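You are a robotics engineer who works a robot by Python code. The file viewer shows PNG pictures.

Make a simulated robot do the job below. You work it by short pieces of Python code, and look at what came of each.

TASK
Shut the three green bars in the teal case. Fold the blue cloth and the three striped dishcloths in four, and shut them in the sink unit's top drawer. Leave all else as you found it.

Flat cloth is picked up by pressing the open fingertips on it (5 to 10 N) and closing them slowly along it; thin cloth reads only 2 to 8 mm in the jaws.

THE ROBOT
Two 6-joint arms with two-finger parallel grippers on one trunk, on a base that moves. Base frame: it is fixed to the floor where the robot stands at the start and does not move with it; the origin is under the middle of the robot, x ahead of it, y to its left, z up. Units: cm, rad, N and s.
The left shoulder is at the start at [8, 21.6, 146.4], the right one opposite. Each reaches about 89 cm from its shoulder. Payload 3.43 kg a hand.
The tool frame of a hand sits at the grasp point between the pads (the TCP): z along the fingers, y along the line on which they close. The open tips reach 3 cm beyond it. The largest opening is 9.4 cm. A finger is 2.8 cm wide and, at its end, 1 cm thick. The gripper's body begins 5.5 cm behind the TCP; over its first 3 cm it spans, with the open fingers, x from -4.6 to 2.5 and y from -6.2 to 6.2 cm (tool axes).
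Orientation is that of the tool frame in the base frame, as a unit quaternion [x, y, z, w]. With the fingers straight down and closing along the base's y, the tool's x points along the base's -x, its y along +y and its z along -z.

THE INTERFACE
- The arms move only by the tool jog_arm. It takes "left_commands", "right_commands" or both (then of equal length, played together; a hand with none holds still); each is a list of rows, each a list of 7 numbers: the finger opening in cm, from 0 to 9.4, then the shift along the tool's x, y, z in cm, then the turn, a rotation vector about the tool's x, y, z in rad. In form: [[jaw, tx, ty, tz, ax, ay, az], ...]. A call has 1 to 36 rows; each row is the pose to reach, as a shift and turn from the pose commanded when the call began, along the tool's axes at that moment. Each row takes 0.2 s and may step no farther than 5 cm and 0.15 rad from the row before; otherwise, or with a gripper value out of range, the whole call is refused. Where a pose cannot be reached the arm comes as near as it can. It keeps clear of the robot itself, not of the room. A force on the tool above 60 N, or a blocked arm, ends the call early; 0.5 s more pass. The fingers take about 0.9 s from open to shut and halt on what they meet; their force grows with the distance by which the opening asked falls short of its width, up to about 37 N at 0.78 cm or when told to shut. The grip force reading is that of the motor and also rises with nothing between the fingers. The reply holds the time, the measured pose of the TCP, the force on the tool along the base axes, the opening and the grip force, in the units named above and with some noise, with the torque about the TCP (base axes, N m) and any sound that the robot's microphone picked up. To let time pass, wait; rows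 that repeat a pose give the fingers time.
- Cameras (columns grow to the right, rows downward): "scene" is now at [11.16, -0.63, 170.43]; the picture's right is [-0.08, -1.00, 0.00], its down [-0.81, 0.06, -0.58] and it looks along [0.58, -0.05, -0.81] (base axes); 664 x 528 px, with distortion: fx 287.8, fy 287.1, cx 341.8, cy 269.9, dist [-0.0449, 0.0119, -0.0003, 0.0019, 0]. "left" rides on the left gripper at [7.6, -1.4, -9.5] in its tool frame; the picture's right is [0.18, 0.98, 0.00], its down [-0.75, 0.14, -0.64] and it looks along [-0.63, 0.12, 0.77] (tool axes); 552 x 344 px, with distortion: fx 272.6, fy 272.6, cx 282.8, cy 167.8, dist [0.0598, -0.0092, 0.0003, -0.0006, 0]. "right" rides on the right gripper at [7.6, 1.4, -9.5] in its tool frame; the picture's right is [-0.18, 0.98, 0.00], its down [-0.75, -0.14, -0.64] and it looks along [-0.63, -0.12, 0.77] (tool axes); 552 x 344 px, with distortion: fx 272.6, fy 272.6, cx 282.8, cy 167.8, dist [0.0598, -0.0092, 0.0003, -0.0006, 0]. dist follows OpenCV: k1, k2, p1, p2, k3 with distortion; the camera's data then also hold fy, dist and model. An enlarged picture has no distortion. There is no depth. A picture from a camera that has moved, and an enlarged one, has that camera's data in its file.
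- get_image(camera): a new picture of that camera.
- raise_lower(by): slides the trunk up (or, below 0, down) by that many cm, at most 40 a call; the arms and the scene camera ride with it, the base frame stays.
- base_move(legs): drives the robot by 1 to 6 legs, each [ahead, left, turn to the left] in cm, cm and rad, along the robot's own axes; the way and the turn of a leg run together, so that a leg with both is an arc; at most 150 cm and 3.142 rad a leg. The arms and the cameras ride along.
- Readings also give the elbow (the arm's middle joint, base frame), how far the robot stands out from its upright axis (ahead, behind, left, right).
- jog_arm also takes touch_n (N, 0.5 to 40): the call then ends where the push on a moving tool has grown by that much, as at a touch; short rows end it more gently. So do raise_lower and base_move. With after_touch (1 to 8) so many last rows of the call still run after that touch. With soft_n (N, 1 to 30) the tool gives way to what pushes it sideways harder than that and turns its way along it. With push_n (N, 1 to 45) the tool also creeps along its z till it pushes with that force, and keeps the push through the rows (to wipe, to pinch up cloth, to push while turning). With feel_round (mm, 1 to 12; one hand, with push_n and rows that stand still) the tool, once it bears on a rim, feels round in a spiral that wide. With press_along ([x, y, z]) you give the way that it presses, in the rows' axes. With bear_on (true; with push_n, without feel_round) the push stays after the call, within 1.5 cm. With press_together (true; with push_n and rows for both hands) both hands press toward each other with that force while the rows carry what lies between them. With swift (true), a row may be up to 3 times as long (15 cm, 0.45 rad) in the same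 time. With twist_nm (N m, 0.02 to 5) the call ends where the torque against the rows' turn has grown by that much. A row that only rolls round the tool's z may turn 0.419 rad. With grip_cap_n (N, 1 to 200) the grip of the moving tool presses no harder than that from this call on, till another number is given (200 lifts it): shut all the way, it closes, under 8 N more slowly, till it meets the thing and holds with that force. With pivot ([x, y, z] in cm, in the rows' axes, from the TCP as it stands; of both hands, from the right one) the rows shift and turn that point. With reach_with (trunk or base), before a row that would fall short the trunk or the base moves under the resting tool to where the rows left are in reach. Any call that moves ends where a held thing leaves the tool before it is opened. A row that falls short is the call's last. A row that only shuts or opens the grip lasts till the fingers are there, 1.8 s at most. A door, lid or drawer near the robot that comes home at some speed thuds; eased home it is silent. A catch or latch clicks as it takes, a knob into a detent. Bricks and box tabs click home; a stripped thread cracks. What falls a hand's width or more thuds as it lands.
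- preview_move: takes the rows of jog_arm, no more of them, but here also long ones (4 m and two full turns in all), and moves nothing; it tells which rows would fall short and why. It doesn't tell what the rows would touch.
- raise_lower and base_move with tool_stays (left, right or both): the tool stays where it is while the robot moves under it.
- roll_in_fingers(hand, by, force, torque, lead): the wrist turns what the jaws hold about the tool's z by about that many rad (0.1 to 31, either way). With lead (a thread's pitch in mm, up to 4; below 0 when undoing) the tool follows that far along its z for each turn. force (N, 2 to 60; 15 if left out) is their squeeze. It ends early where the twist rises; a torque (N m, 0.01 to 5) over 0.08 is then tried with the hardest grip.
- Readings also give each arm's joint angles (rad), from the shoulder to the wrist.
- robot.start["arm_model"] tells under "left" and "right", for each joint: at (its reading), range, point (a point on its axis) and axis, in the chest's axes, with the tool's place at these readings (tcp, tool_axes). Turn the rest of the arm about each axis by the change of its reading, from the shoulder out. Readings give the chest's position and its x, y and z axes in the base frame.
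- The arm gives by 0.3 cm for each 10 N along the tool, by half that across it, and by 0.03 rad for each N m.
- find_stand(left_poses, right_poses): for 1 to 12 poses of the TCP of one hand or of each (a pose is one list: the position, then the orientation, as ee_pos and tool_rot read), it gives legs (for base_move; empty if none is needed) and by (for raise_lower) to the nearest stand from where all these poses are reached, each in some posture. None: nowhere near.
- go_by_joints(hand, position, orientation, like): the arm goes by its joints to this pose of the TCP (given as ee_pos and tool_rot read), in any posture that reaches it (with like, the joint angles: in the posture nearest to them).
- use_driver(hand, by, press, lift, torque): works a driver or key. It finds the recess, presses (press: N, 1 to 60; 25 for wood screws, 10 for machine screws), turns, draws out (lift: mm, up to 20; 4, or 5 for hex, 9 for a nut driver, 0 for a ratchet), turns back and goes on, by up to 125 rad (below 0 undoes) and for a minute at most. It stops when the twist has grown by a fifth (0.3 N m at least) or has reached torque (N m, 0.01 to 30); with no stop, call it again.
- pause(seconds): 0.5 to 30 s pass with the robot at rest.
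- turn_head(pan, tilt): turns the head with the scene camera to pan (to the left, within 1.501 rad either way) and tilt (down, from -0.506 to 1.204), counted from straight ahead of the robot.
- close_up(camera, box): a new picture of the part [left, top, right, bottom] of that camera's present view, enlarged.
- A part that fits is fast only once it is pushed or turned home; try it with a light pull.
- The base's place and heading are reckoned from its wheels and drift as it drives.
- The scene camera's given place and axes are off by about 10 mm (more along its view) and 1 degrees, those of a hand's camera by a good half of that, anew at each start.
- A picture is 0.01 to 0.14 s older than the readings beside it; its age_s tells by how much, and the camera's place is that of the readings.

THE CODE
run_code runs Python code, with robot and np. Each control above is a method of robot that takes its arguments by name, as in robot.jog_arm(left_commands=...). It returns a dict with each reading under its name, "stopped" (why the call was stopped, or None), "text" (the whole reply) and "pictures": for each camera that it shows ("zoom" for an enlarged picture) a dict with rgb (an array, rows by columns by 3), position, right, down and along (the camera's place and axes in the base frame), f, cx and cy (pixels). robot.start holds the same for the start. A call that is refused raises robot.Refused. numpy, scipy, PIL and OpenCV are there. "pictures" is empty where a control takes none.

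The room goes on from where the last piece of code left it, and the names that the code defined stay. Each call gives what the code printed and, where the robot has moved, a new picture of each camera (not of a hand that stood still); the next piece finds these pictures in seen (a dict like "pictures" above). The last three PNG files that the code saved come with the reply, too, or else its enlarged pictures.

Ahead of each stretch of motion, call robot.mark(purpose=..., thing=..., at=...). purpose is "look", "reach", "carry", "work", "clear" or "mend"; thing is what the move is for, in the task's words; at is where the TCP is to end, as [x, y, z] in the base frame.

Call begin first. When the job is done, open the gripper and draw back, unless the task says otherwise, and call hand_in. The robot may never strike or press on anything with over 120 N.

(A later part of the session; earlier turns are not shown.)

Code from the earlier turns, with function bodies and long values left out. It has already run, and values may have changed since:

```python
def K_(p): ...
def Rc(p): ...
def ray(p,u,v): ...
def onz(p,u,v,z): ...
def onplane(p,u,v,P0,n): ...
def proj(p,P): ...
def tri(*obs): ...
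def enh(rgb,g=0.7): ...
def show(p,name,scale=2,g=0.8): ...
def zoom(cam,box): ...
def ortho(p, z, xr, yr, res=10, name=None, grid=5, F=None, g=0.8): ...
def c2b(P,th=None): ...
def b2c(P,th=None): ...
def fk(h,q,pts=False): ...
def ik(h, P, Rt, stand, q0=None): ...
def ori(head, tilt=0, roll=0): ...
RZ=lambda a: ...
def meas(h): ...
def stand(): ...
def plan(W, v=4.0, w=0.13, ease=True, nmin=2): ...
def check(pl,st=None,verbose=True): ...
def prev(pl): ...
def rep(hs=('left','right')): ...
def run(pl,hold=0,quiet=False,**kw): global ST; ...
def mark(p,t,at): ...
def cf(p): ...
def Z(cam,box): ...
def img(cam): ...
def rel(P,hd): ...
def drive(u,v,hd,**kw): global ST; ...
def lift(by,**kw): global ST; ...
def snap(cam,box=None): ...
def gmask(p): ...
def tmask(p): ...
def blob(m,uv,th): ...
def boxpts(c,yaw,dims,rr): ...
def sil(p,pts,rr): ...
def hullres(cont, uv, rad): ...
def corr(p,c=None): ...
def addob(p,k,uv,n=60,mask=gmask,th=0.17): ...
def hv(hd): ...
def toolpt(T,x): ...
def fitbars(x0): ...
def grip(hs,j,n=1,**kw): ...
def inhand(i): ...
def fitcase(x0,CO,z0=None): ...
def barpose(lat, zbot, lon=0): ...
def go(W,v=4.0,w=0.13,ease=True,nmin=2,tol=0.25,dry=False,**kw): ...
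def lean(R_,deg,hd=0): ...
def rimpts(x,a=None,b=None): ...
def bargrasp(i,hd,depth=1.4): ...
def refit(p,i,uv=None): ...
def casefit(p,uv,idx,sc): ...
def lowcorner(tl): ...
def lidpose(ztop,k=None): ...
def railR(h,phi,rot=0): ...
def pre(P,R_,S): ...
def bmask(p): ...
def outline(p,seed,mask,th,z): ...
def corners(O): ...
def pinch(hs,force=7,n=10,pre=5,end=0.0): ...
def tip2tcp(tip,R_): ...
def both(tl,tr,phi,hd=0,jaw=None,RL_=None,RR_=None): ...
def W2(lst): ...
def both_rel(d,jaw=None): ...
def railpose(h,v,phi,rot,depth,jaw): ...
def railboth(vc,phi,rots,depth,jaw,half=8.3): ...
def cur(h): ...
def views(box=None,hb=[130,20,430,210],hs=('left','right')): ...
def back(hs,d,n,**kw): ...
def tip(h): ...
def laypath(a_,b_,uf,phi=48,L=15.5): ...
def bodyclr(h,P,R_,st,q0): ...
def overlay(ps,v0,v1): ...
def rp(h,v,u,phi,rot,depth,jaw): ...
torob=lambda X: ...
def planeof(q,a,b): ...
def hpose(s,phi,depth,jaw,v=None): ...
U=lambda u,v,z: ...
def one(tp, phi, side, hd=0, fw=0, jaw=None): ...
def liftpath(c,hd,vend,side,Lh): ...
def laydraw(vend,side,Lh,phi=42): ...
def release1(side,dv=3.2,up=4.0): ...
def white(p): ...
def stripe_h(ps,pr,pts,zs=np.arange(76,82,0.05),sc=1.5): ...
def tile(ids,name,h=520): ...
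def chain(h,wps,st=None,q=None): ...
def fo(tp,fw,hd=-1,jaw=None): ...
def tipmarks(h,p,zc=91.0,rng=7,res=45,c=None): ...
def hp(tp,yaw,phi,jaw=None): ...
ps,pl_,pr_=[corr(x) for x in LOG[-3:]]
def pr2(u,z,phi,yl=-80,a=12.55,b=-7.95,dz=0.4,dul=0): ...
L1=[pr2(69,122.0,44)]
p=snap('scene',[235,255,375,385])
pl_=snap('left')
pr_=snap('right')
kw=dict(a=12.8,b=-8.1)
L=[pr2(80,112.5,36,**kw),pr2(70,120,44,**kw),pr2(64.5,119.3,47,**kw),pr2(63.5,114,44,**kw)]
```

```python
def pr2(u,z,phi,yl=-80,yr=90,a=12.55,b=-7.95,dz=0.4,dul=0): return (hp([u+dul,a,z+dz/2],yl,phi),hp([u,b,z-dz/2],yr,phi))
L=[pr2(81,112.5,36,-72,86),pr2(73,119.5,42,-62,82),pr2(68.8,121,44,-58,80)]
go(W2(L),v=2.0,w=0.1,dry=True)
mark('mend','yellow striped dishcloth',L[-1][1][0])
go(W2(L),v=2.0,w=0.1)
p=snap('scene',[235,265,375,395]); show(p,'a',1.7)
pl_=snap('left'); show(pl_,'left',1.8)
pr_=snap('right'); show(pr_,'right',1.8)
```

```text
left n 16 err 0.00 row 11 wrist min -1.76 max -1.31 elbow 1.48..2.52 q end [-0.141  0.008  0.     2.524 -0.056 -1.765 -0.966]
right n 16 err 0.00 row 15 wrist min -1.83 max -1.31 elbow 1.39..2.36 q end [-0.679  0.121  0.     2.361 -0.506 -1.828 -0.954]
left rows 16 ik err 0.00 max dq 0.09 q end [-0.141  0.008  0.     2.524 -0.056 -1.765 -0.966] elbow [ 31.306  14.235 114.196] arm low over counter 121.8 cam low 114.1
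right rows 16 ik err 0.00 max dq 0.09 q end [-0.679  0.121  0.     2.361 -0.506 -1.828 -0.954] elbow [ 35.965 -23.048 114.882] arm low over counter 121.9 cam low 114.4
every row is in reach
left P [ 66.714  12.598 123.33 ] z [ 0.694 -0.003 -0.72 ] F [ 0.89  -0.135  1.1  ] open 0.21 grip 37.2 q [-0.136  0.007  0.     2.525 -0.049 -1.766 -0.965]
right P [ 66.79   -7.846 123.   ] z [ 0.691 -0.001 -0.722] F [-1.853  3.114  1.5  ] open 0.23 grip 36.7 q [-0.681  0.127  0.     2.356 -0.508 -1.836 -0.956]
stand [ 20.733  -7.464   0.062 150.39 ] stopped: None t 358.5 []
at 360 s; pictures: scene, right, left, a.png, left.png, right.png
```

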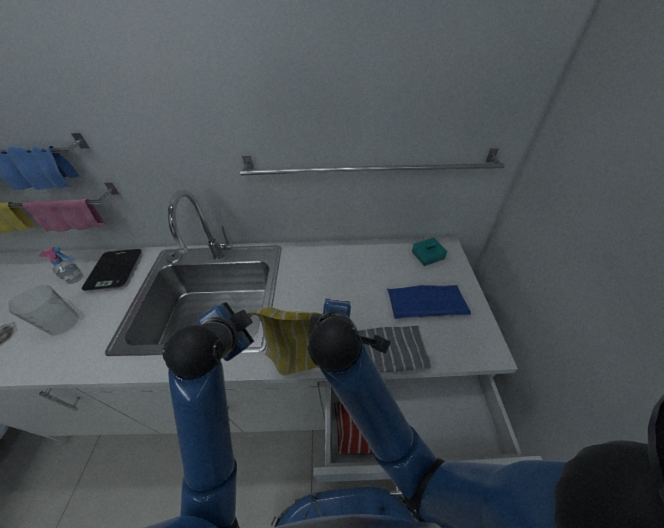

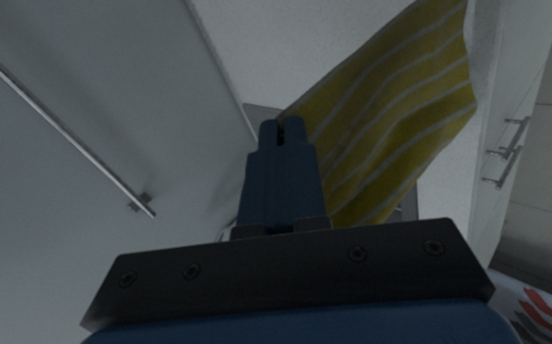

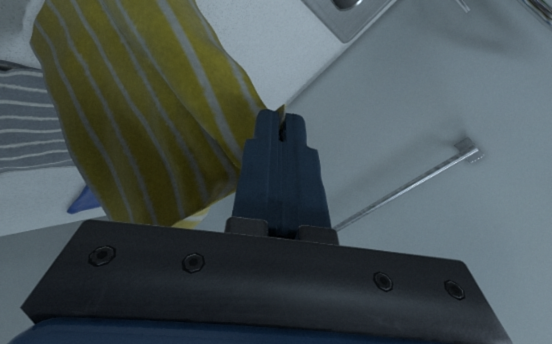

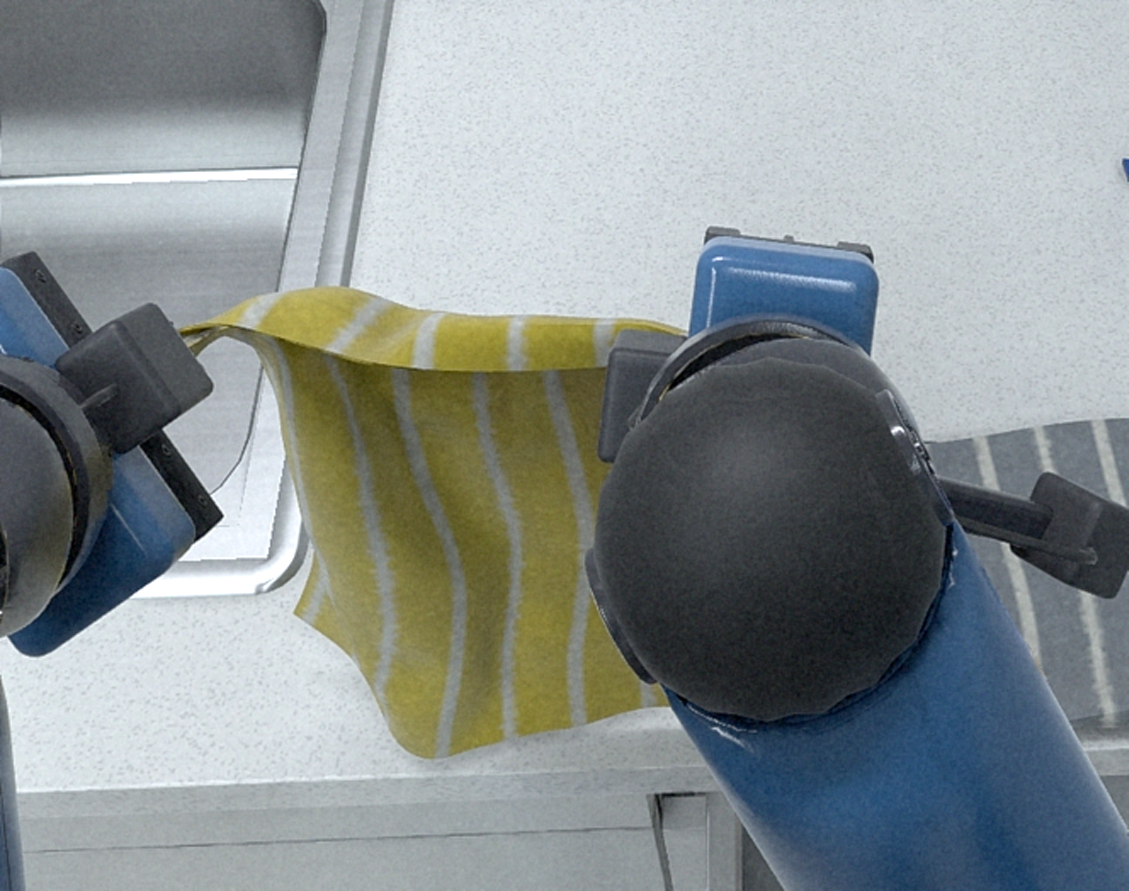

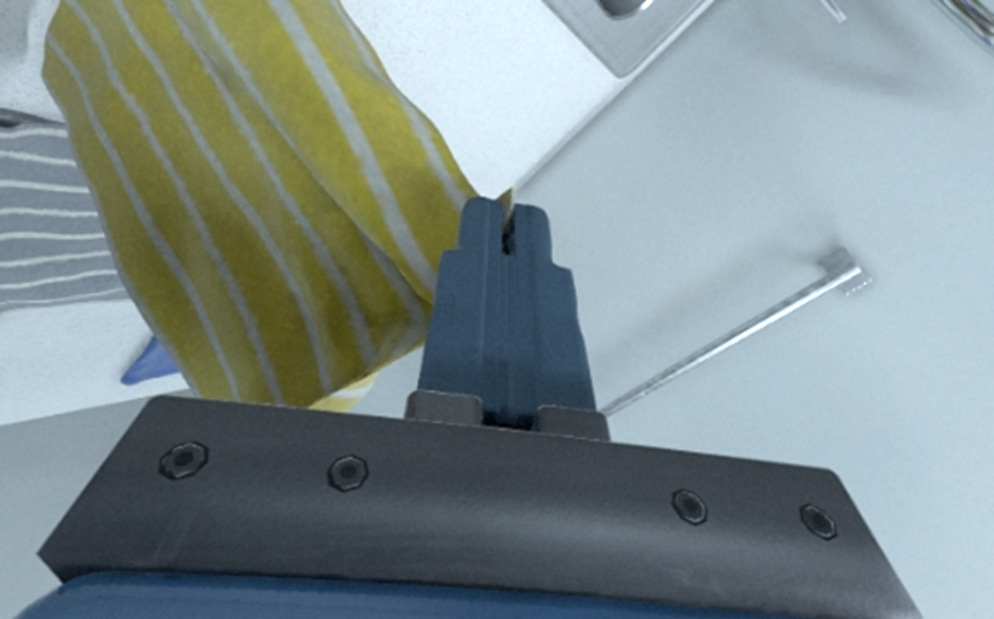

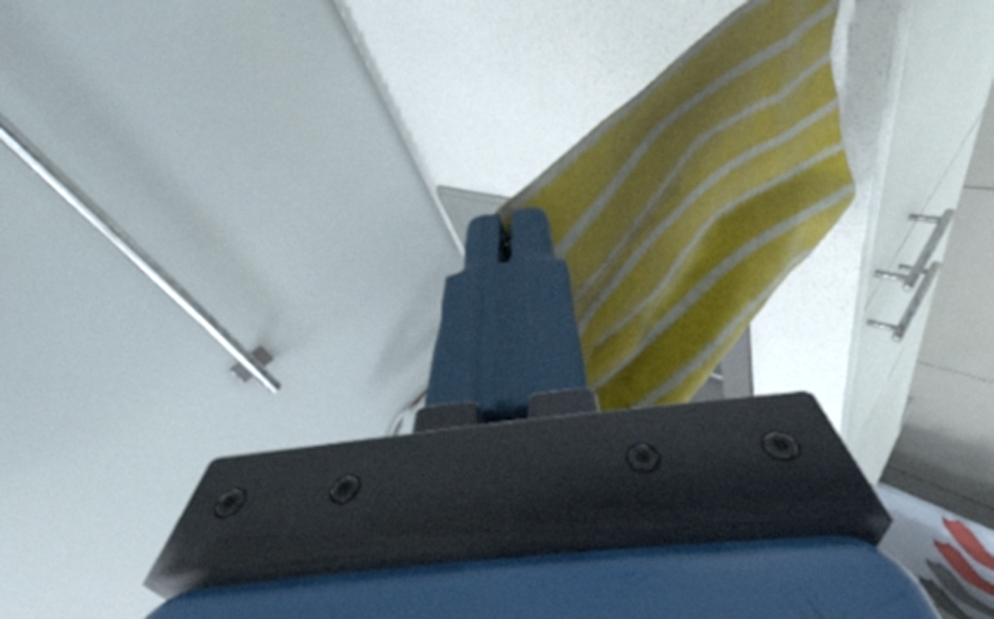

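```python
L=[pr2(70.5,119.6,43,-58,80),pr2(75,118.2,41,-58,80),pr2(80,116,38,-58,80)]
mark('work','yellow striped dishcloth',pr2(92,103.6,32)[1][0])
go(W2(L),v=1.3,w=0.1)
p=snap('scene',[235,265,375,395]); show(p,'a',1.7)
pl_=snap('left'); show(pl_,'left',1.8)
```

```text
left P [ 78.143  12.588 118.64 ] z [ 0.614 -0.001 -0.789] F [ 1.863 -0.385  1.5  ] open 0.21 grip 36.9 q [-0.113  0.244  0.     2.068 -0.031 -1.651 -0.969]
right P [ 78.149  -7.916 118.13 ] z [ 0.617 -0.002 -0.787] F [-3.136  1.994  1.2  ] open 0.23 grip 37.1 q [-0.464  0.3    0.     1.963 -0.319 -1.663 -1.004]
stand [ 20.694  -7.458   0.062 150.39 ] stopped: None t 363.3 []
at 364 s; pictures: scene, right, left, a.png, left.png
```

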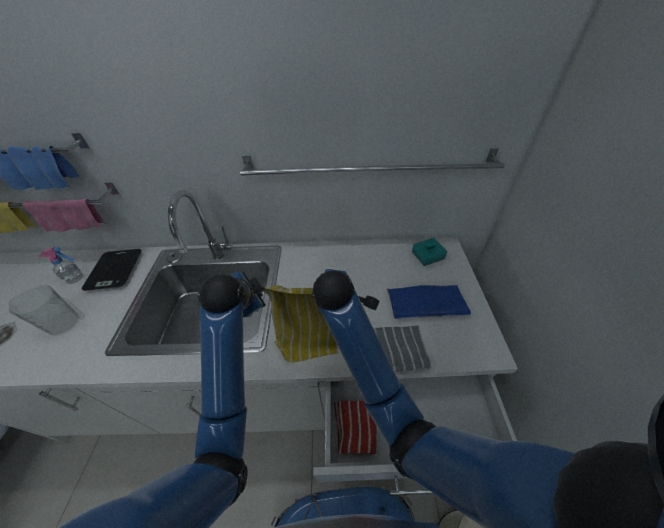

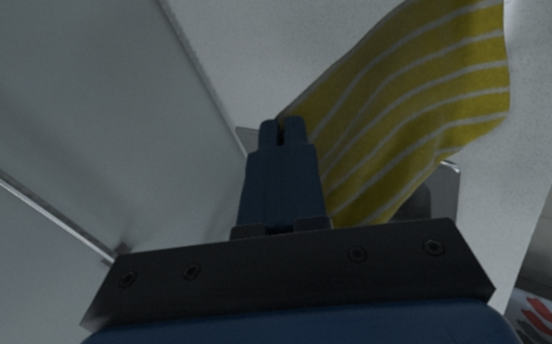

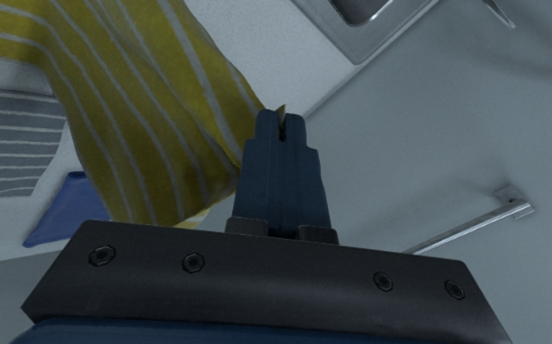

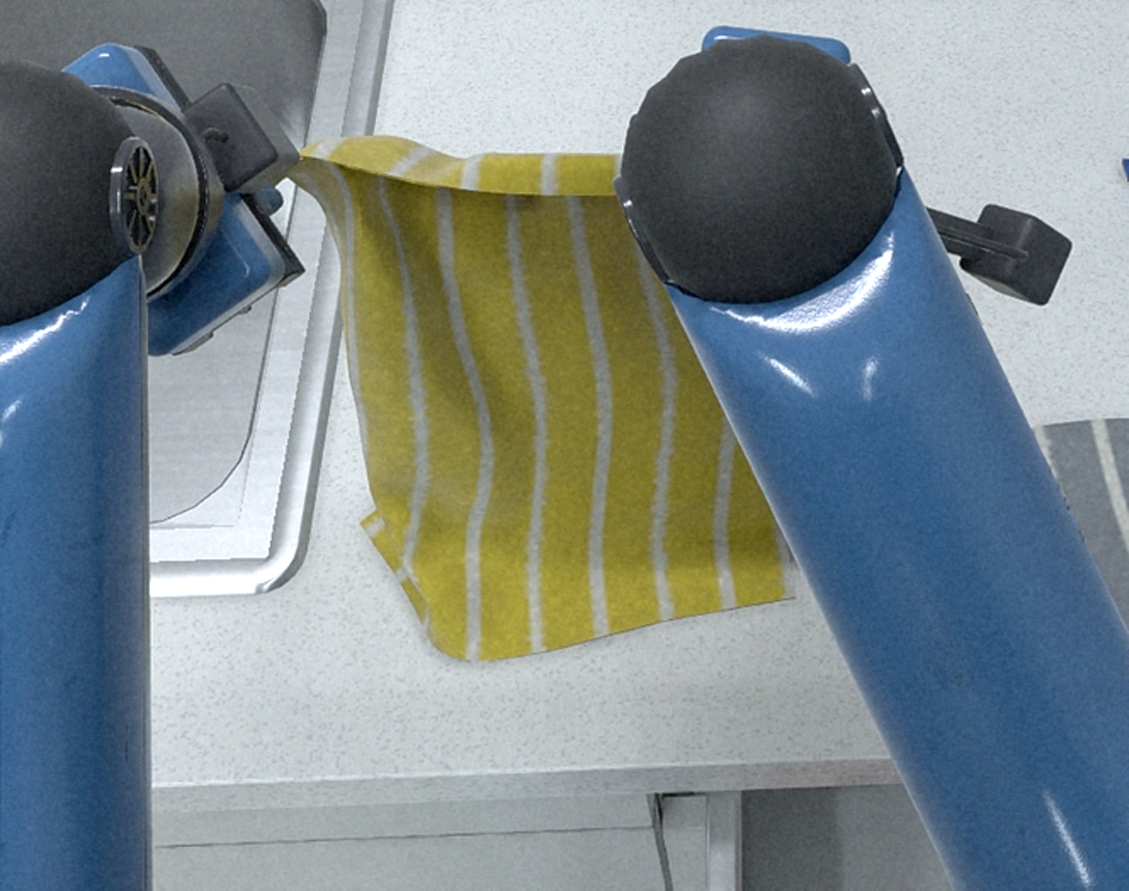

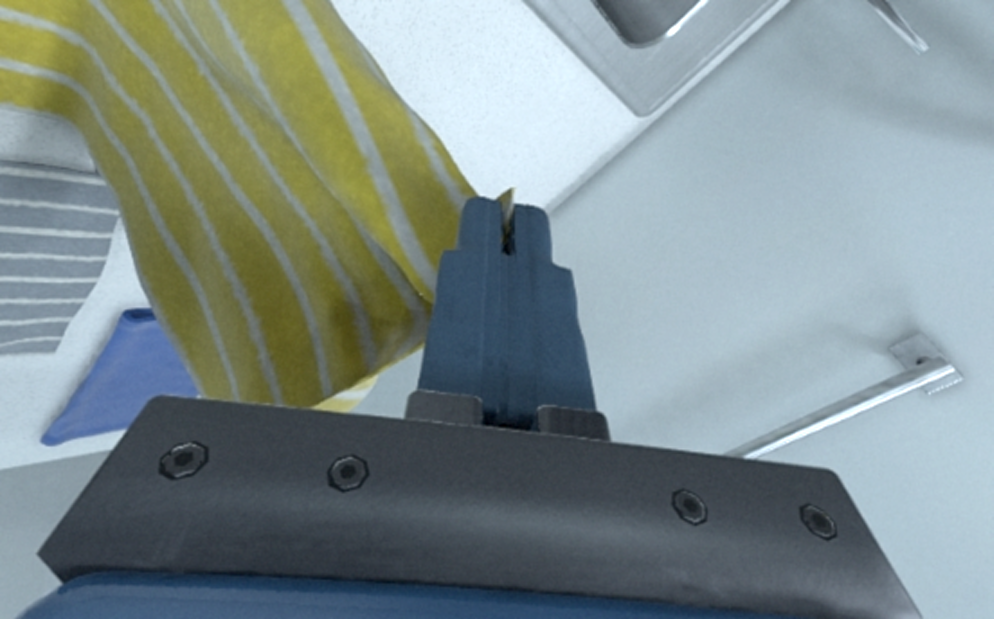

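```python
L=[pr2(75,120.3,42,-88,86),pr2(69.3,122,44,-120,92)]
go(W2(L),v=2.0,w=0.11,dry=True)
mark('mend','yellow striped dishcloth',L[-1][1][0])
go(W2(L),v=2.0,w=0.11)
p=snap('scene',[235,265,375,395]); show(p,'a',1.7)
pl_=snap('left'); show(pl_,'left',1.8)
pr_=snap('right'); show(pr_,'right',1.8)
```

```text
left n 12 err 0.00 row 9 wrist min -1.80 max -1.65 elbow 2.08..2.52 q end [-0.14   0.048  0.     2.522 -0.056 -1.804 -2.051]
right n 12 err 0.00 row 11 wrist min -1.85 max -1.67 elbow 1.98..2.36 q end [-0.667  0.154  0.     2.361 -0.503 -1.853 -1.187]
left rows 12 ik err 0.00 max dq 0.11 q end [-0.14   0.048  0.     2.522 -0.056 -1.804 -2.051] elbow [ 32.75   14.129 114.388] arm low over counter 134.9 cam low 123.9
right rows 12 ik err 0.00 max dq 0.05 q end [-0.667  0.154  0.     2.361 -0.503 -1.853 -1.187] elbow [ 36.861 -22.351 115.162] arm low over counter 134.5 cam low 125.1
every row is in reach
left P [ 67.15   12.602 124.32 ] z [ 0.694 -0.    -0.72 ] F [ 1.575 -0.948  0.5  ] open 0.23 grip 37.3 q [-0.138  0.047  0.     2.525 -0.054 -1.806 -2.047]
right P [ 67.27   -7.879 123.98 ] z [ 0.691 -0.004 -0.723] F [-3.527  4.077 -0.1  ] open 0.23 grip 37.1 q [-0.668  0.159  0.     2.358 -0.504 -1.861 -1.189]
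stand [ 20.722  -7.472   0.062 150.39 ] stopped: None t 366.7 []
at 368 s; pictures: scene, right, left, a.png, left.png, right.png
```

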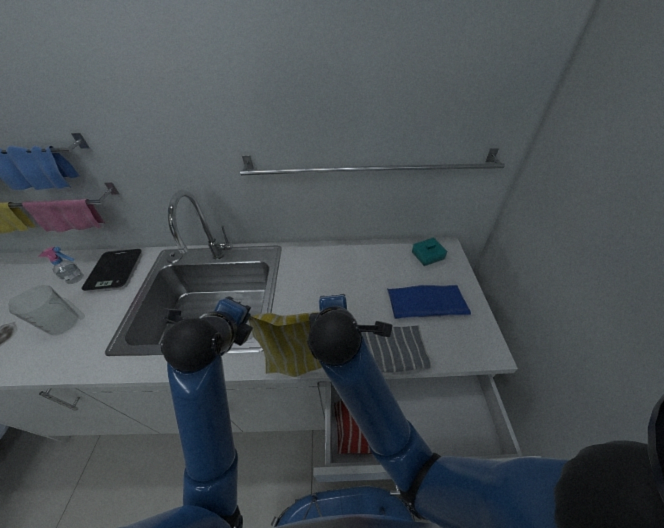

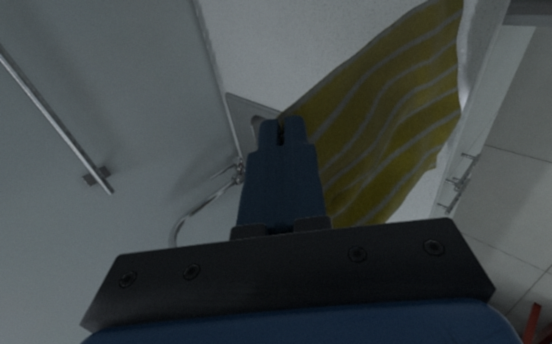

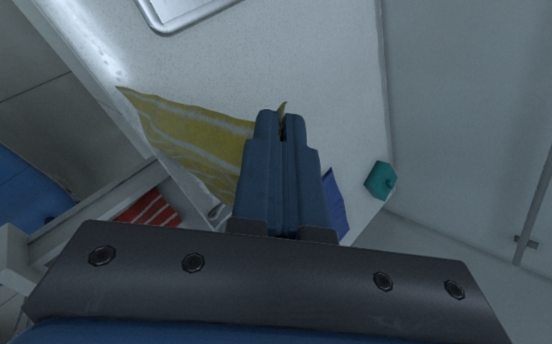

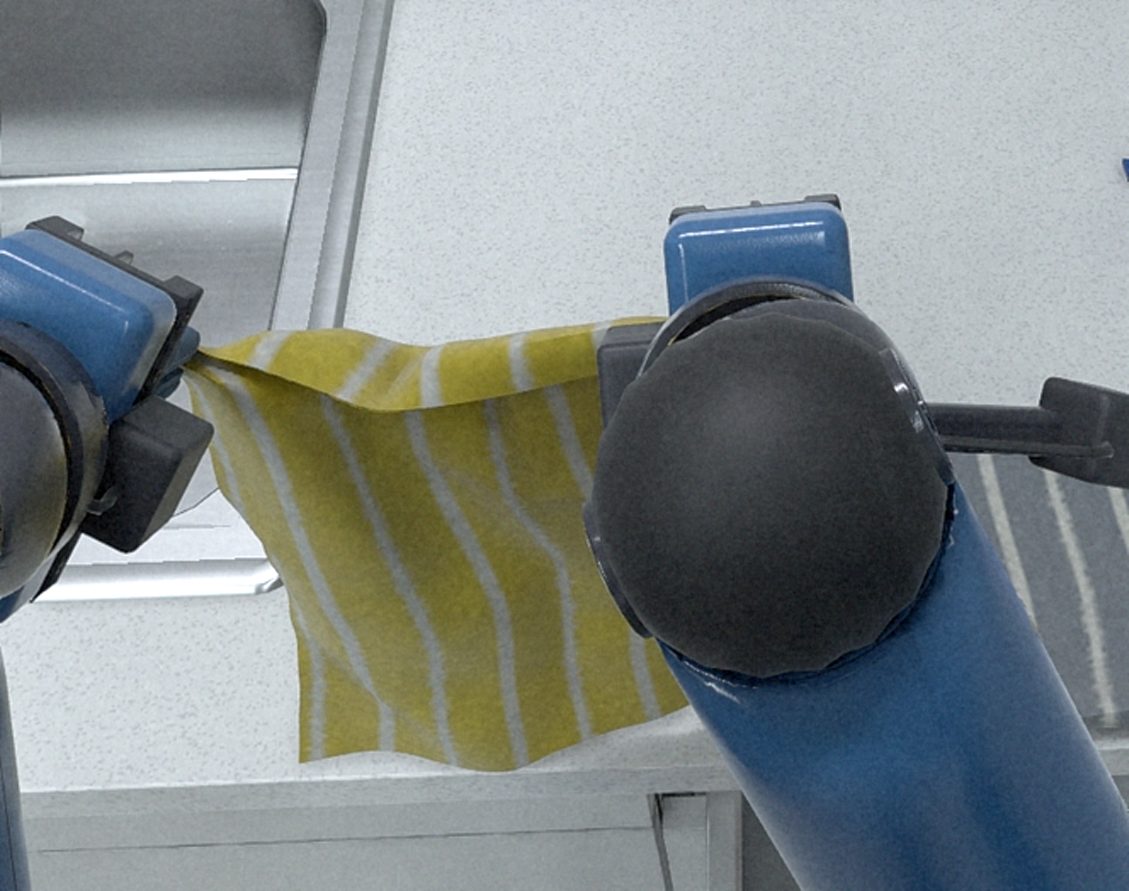

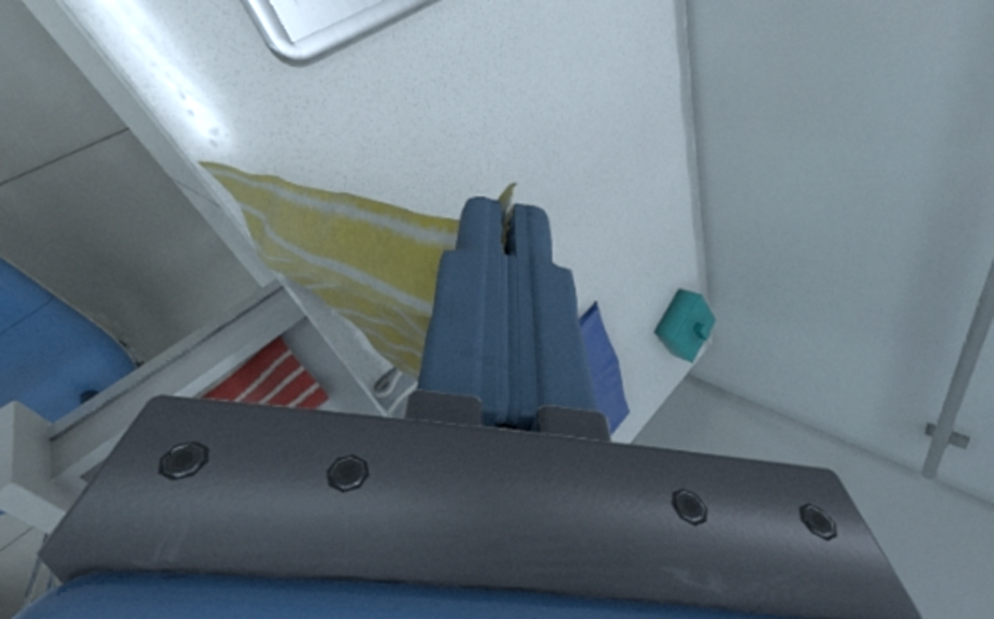

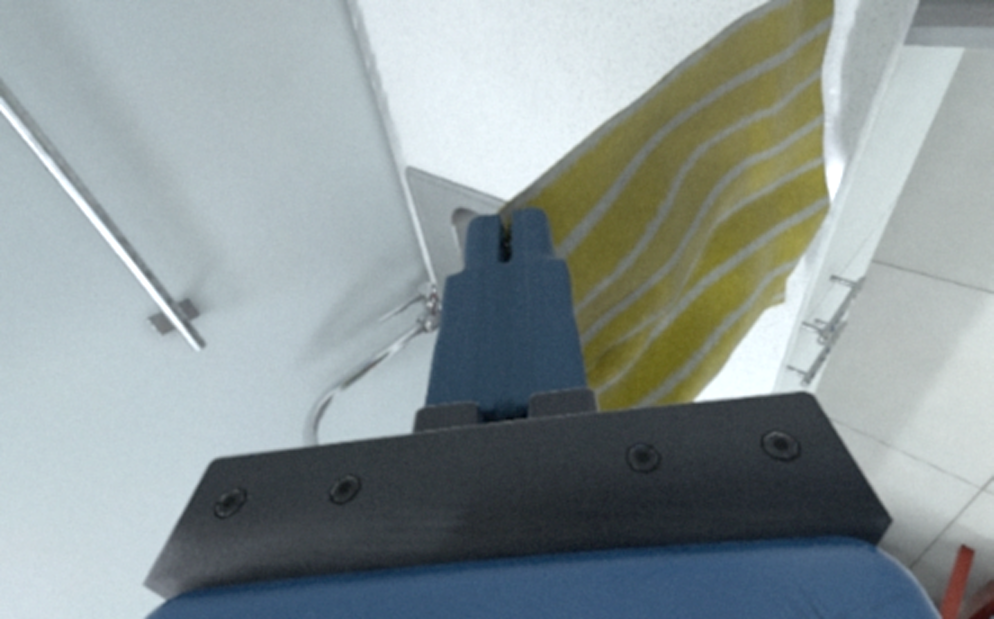

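```python
L=[pr2(71,119.5,43,-120,92),pr2(74.2,117,41,-120,92),pr2(79,113,38,-118,92),pr2(84.5,108,34,-112,91),pr2(89.2,103.6,32,-105,90)]
mark('work','yellow striped dishcloth',L[-1][1][0])
go(W2(L),v=1.6,w=0.1)
p=snap('scene',[235,255,375,385]); show(p,'a',1.7)
ortho(corr(p),91.0,(64,94),(-14,18),res=26,name='o1',grid=2);
```

```text
left P [ 87.559  12.582 106.34 ] z [ 0.527 -0.004 -0.85 ] F [0.129 0.183 2.   ] open 0.23 grip 37.0 q [-0.099  0.41   0.     1.438 -0.016 -1.292 -1.794]
right P [ 87.572  -7.943 105.94 ] z [ 0.527 -0.004 -0.85 ] F [-2.656  1.82   1.2  ] open 0.23 grip 37.0 q [-0.354  0.459  0.     1.349 -0.225 -1.3   -1.157]
stand [ 20.715  -7.451   0.062 150.39 ] stopped: None t 372.6 []
at 373 s; pictures: scene, right, left, a.png, o1.png
```

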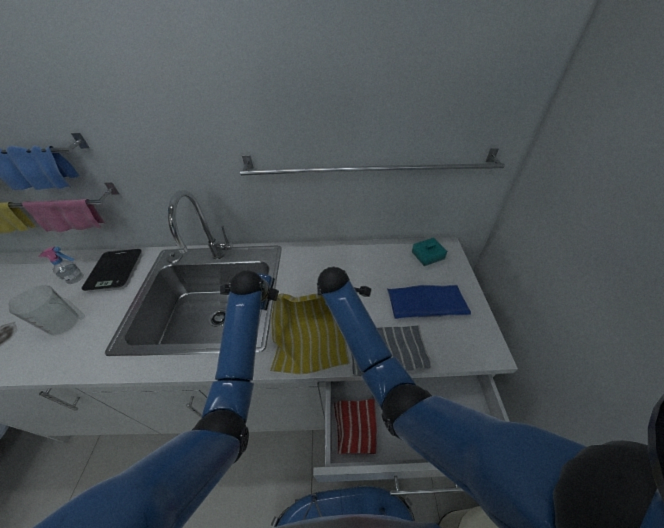

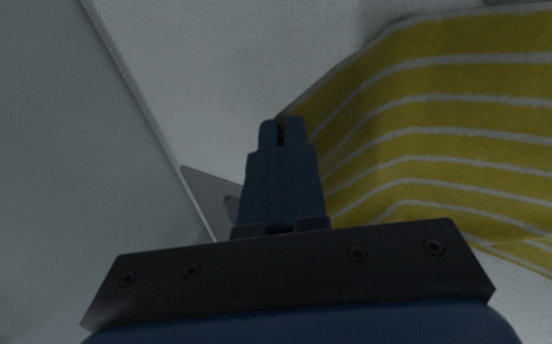

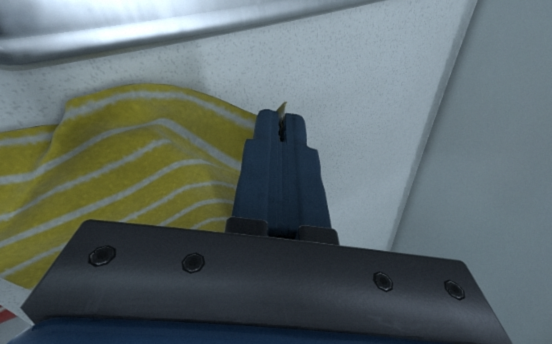

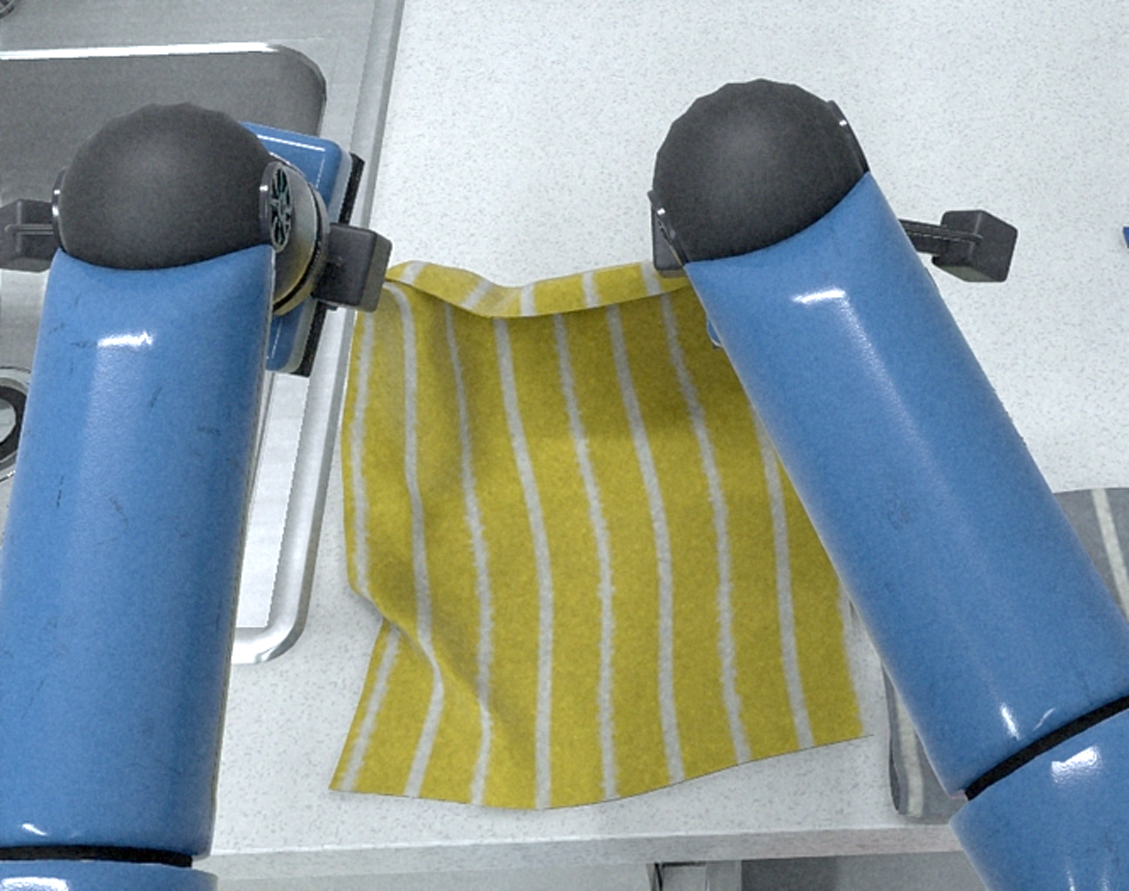

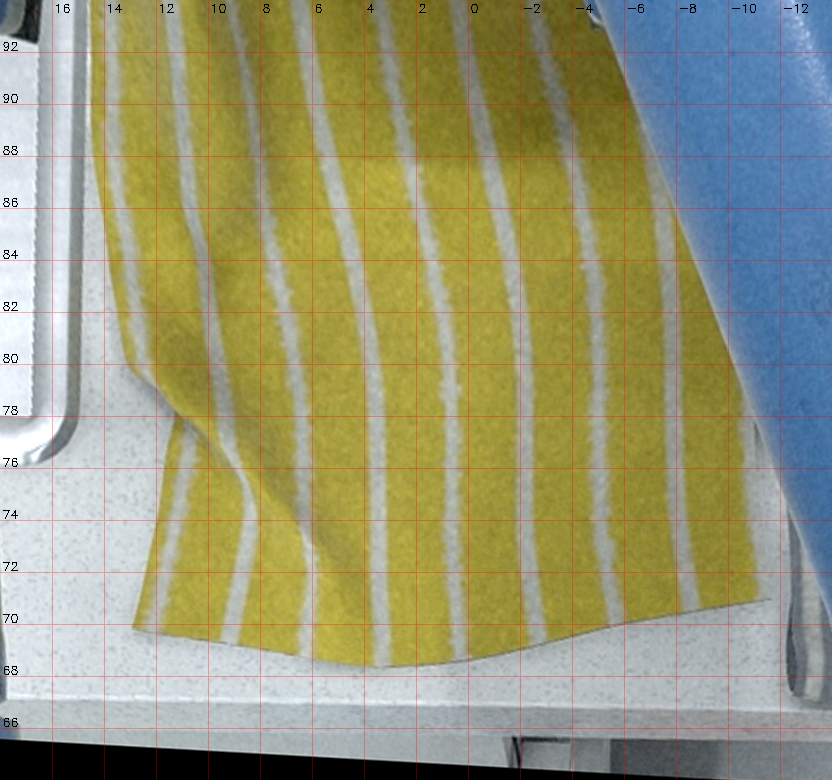

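```python
L=[(hp([91.6,12.3,103.7],-100,32),hp([89.4,-8.1,103.2],90,32)),
   (hp([85,11.9,103.8],-88,32),hp([84.6,-8.6,102.6],90,33)),
   (hp([77.3,11.4,99.7],-74,32),hp([78.6,-9.1,98.8],91,35)),
   (hp([73,11.0,95.0],-64,31),hp([75.2,-9.5,94.7],93,37)),
   (hp([71.7,10.9,92.6],-60,30),hp([73.9,-9.6,92.6],94,38))]
go(W2(L),v=1.6,w=0.1,dry=True)
mark('work','yellow striped dishcloth',L[-1][1][0])
go(W2(L),v=1.6,w=0.1)
p=snap('scene',[245,290,375,395]); show(p,'a',1.7)
pl_=snap('left'); show(pl_,'left',1.8)
pr_=snap('right'); show(pr_,'right',1.8)
```

```text
left n 20 err 0.00 row 0 wrist min -1.36 max -1.13 elbow 1.32..1.79 q end [-0.174 -0.078  0.     1.732 -0.062 -1.134 -0.924]
right n 20 err 0.00 row 3 wrist min -1.33 max -1.05 elbow 1.34..1.66 q end [-0.509 -0.016  0.     1.609 -0.394 -1.047 -0.967]
left rows 20 ik err 0.00 max dq 0.09 q end [-0.174 -0.078  0.     1.732 -0.062 -1.134 -0.924] elbow [ 28.189  14.465 113.988] arm low over counter 117.6 cam low 101.5
right rows 20 ik err 0.00 max dq 0.06 q end [-0.509 -0.016  0.     1.609 -0.394 -1.047 -0.967] elbow [ 32.652 -26.787 114.112] arm low over counter 114.9 cam low 102.8
every row is in reach
left P [70.122 10.865 95.19 ] z [ 0.497 -0.005 -0.867] F [-0.496  1.391  3.1  ] open 0.23 grip 37.1 q [-0.171 -0.08   0.     1.737 -0.056 -1.136 -0.925]
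right P [72.009 -9.642 94.9  ] z [ 0.613 -0.001 -0.79 ] F [-2.65   2.527  2.   ] open 0.23 grip 36.6 q [-0.508 -0.016  0.     1.609 -0.393 -1.049 -0.969]
stand [ 20.722  -7.472   0.062 150.39 ] stopped: None t 377.1 []
at 377 s; pictures: scene, right, left, a.png, left.png, right.png
```

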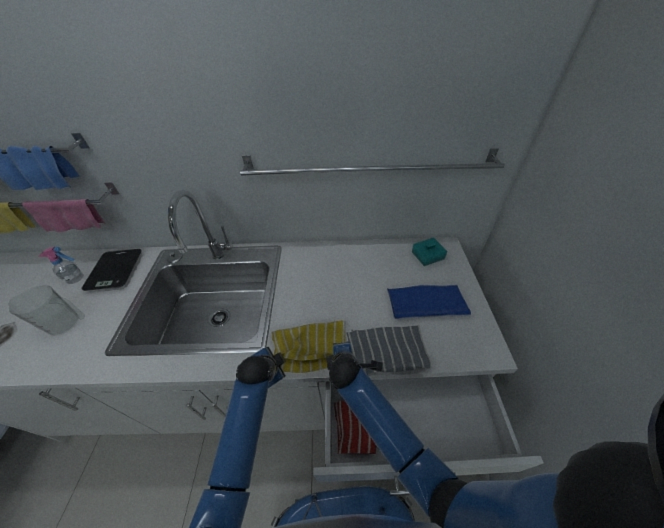

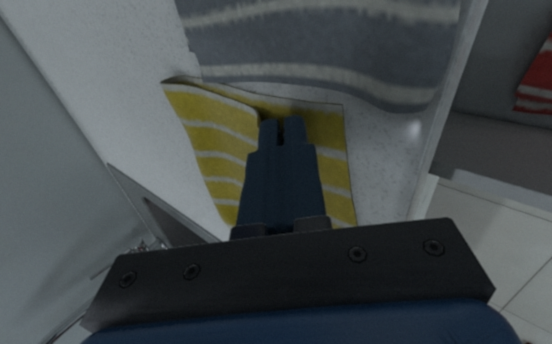

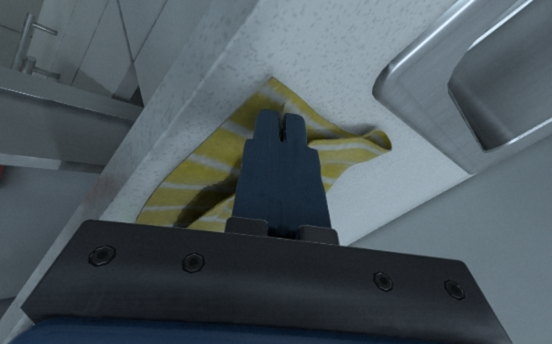

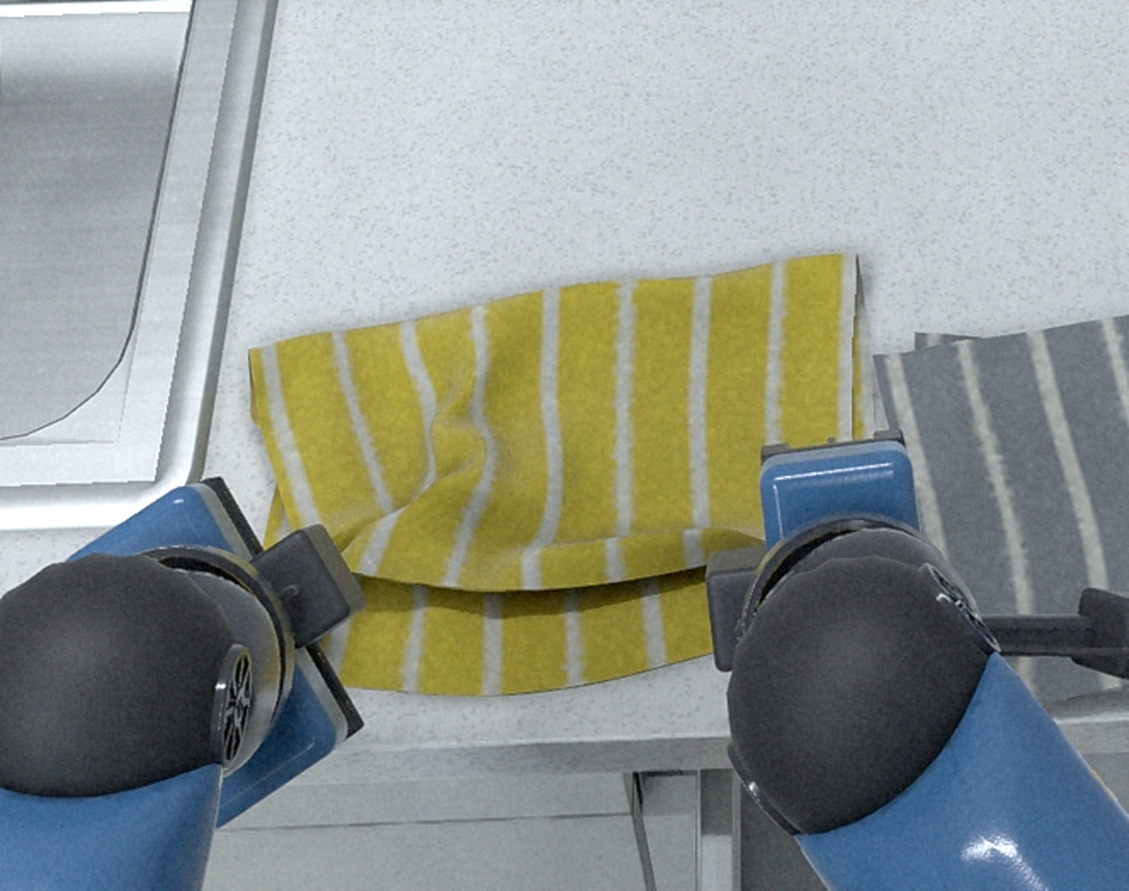

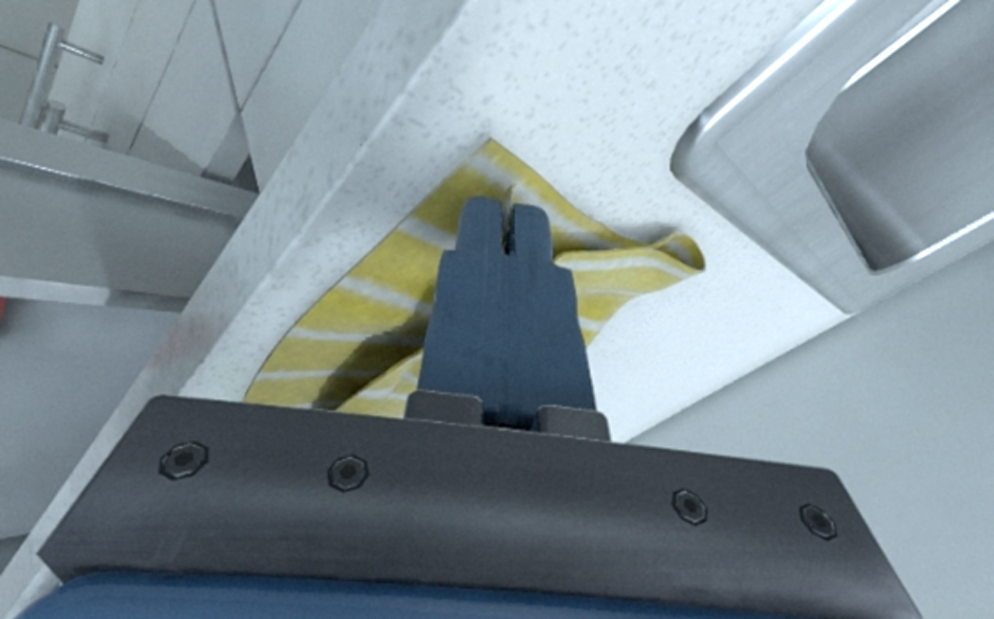

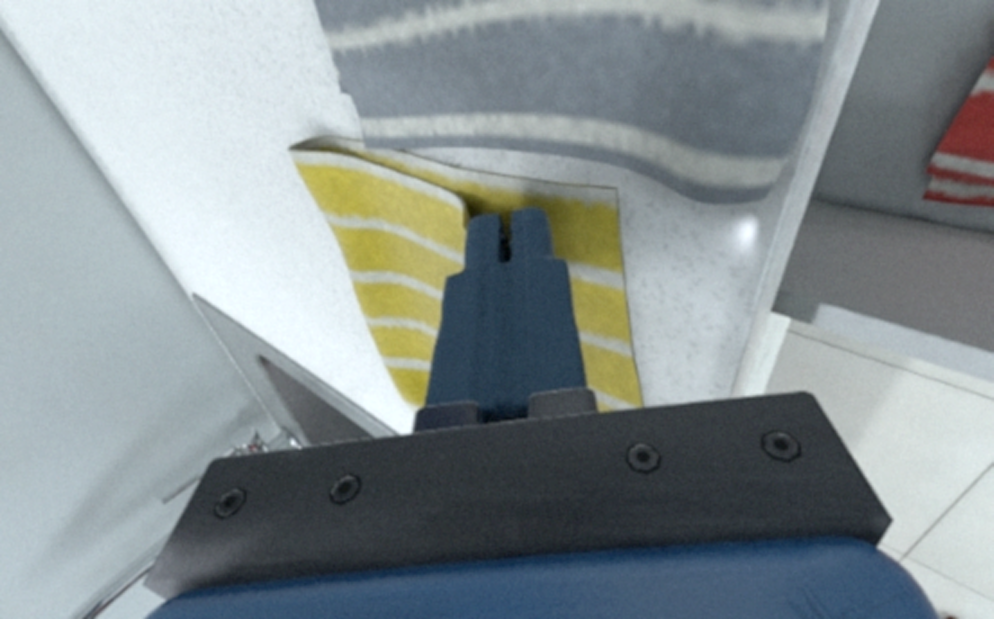

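```python
L=[(hp([70.7,11.1,92.4],-60,30),hp([71.9,-9.8,92.4],94,38))]
go(W2(L),v=0.45,w=0.1,touch_n=12)
p=snap('scene',[255,305,365,393]); show(p,'a',1.7); ortho(corr(p),91.3,(64,90),(-16,18),res=28,name='o1',grid=2);
pr_=snap('right'); show(pr_,'right',1.8)
```

```text
left P [69.06  10.997 94.98 ] z [ 0.5   -0.004 -0.866] F [1.464 2.306 2.2  ] open 0.23 grip 37.0 q [-0.171 -0.11   0.     1.758 -0.056 -1.129 -0.927]
right P [70.019 -9.825 94.76 ] z [ 0.613 -0.001 -0.79 ] F [-3.546  1.956  0.9  ] open 0.23 grip 37.4 q [-0.536 -0.065  0.     1.656 -0.408 -1.058 -0.937]
stand [ 20.704  -7.459   0.062 150.39 ] stopped: None t 378.7 []
at 379 s; pictures: scene, right, left, a.png, o1.png, right.png
```

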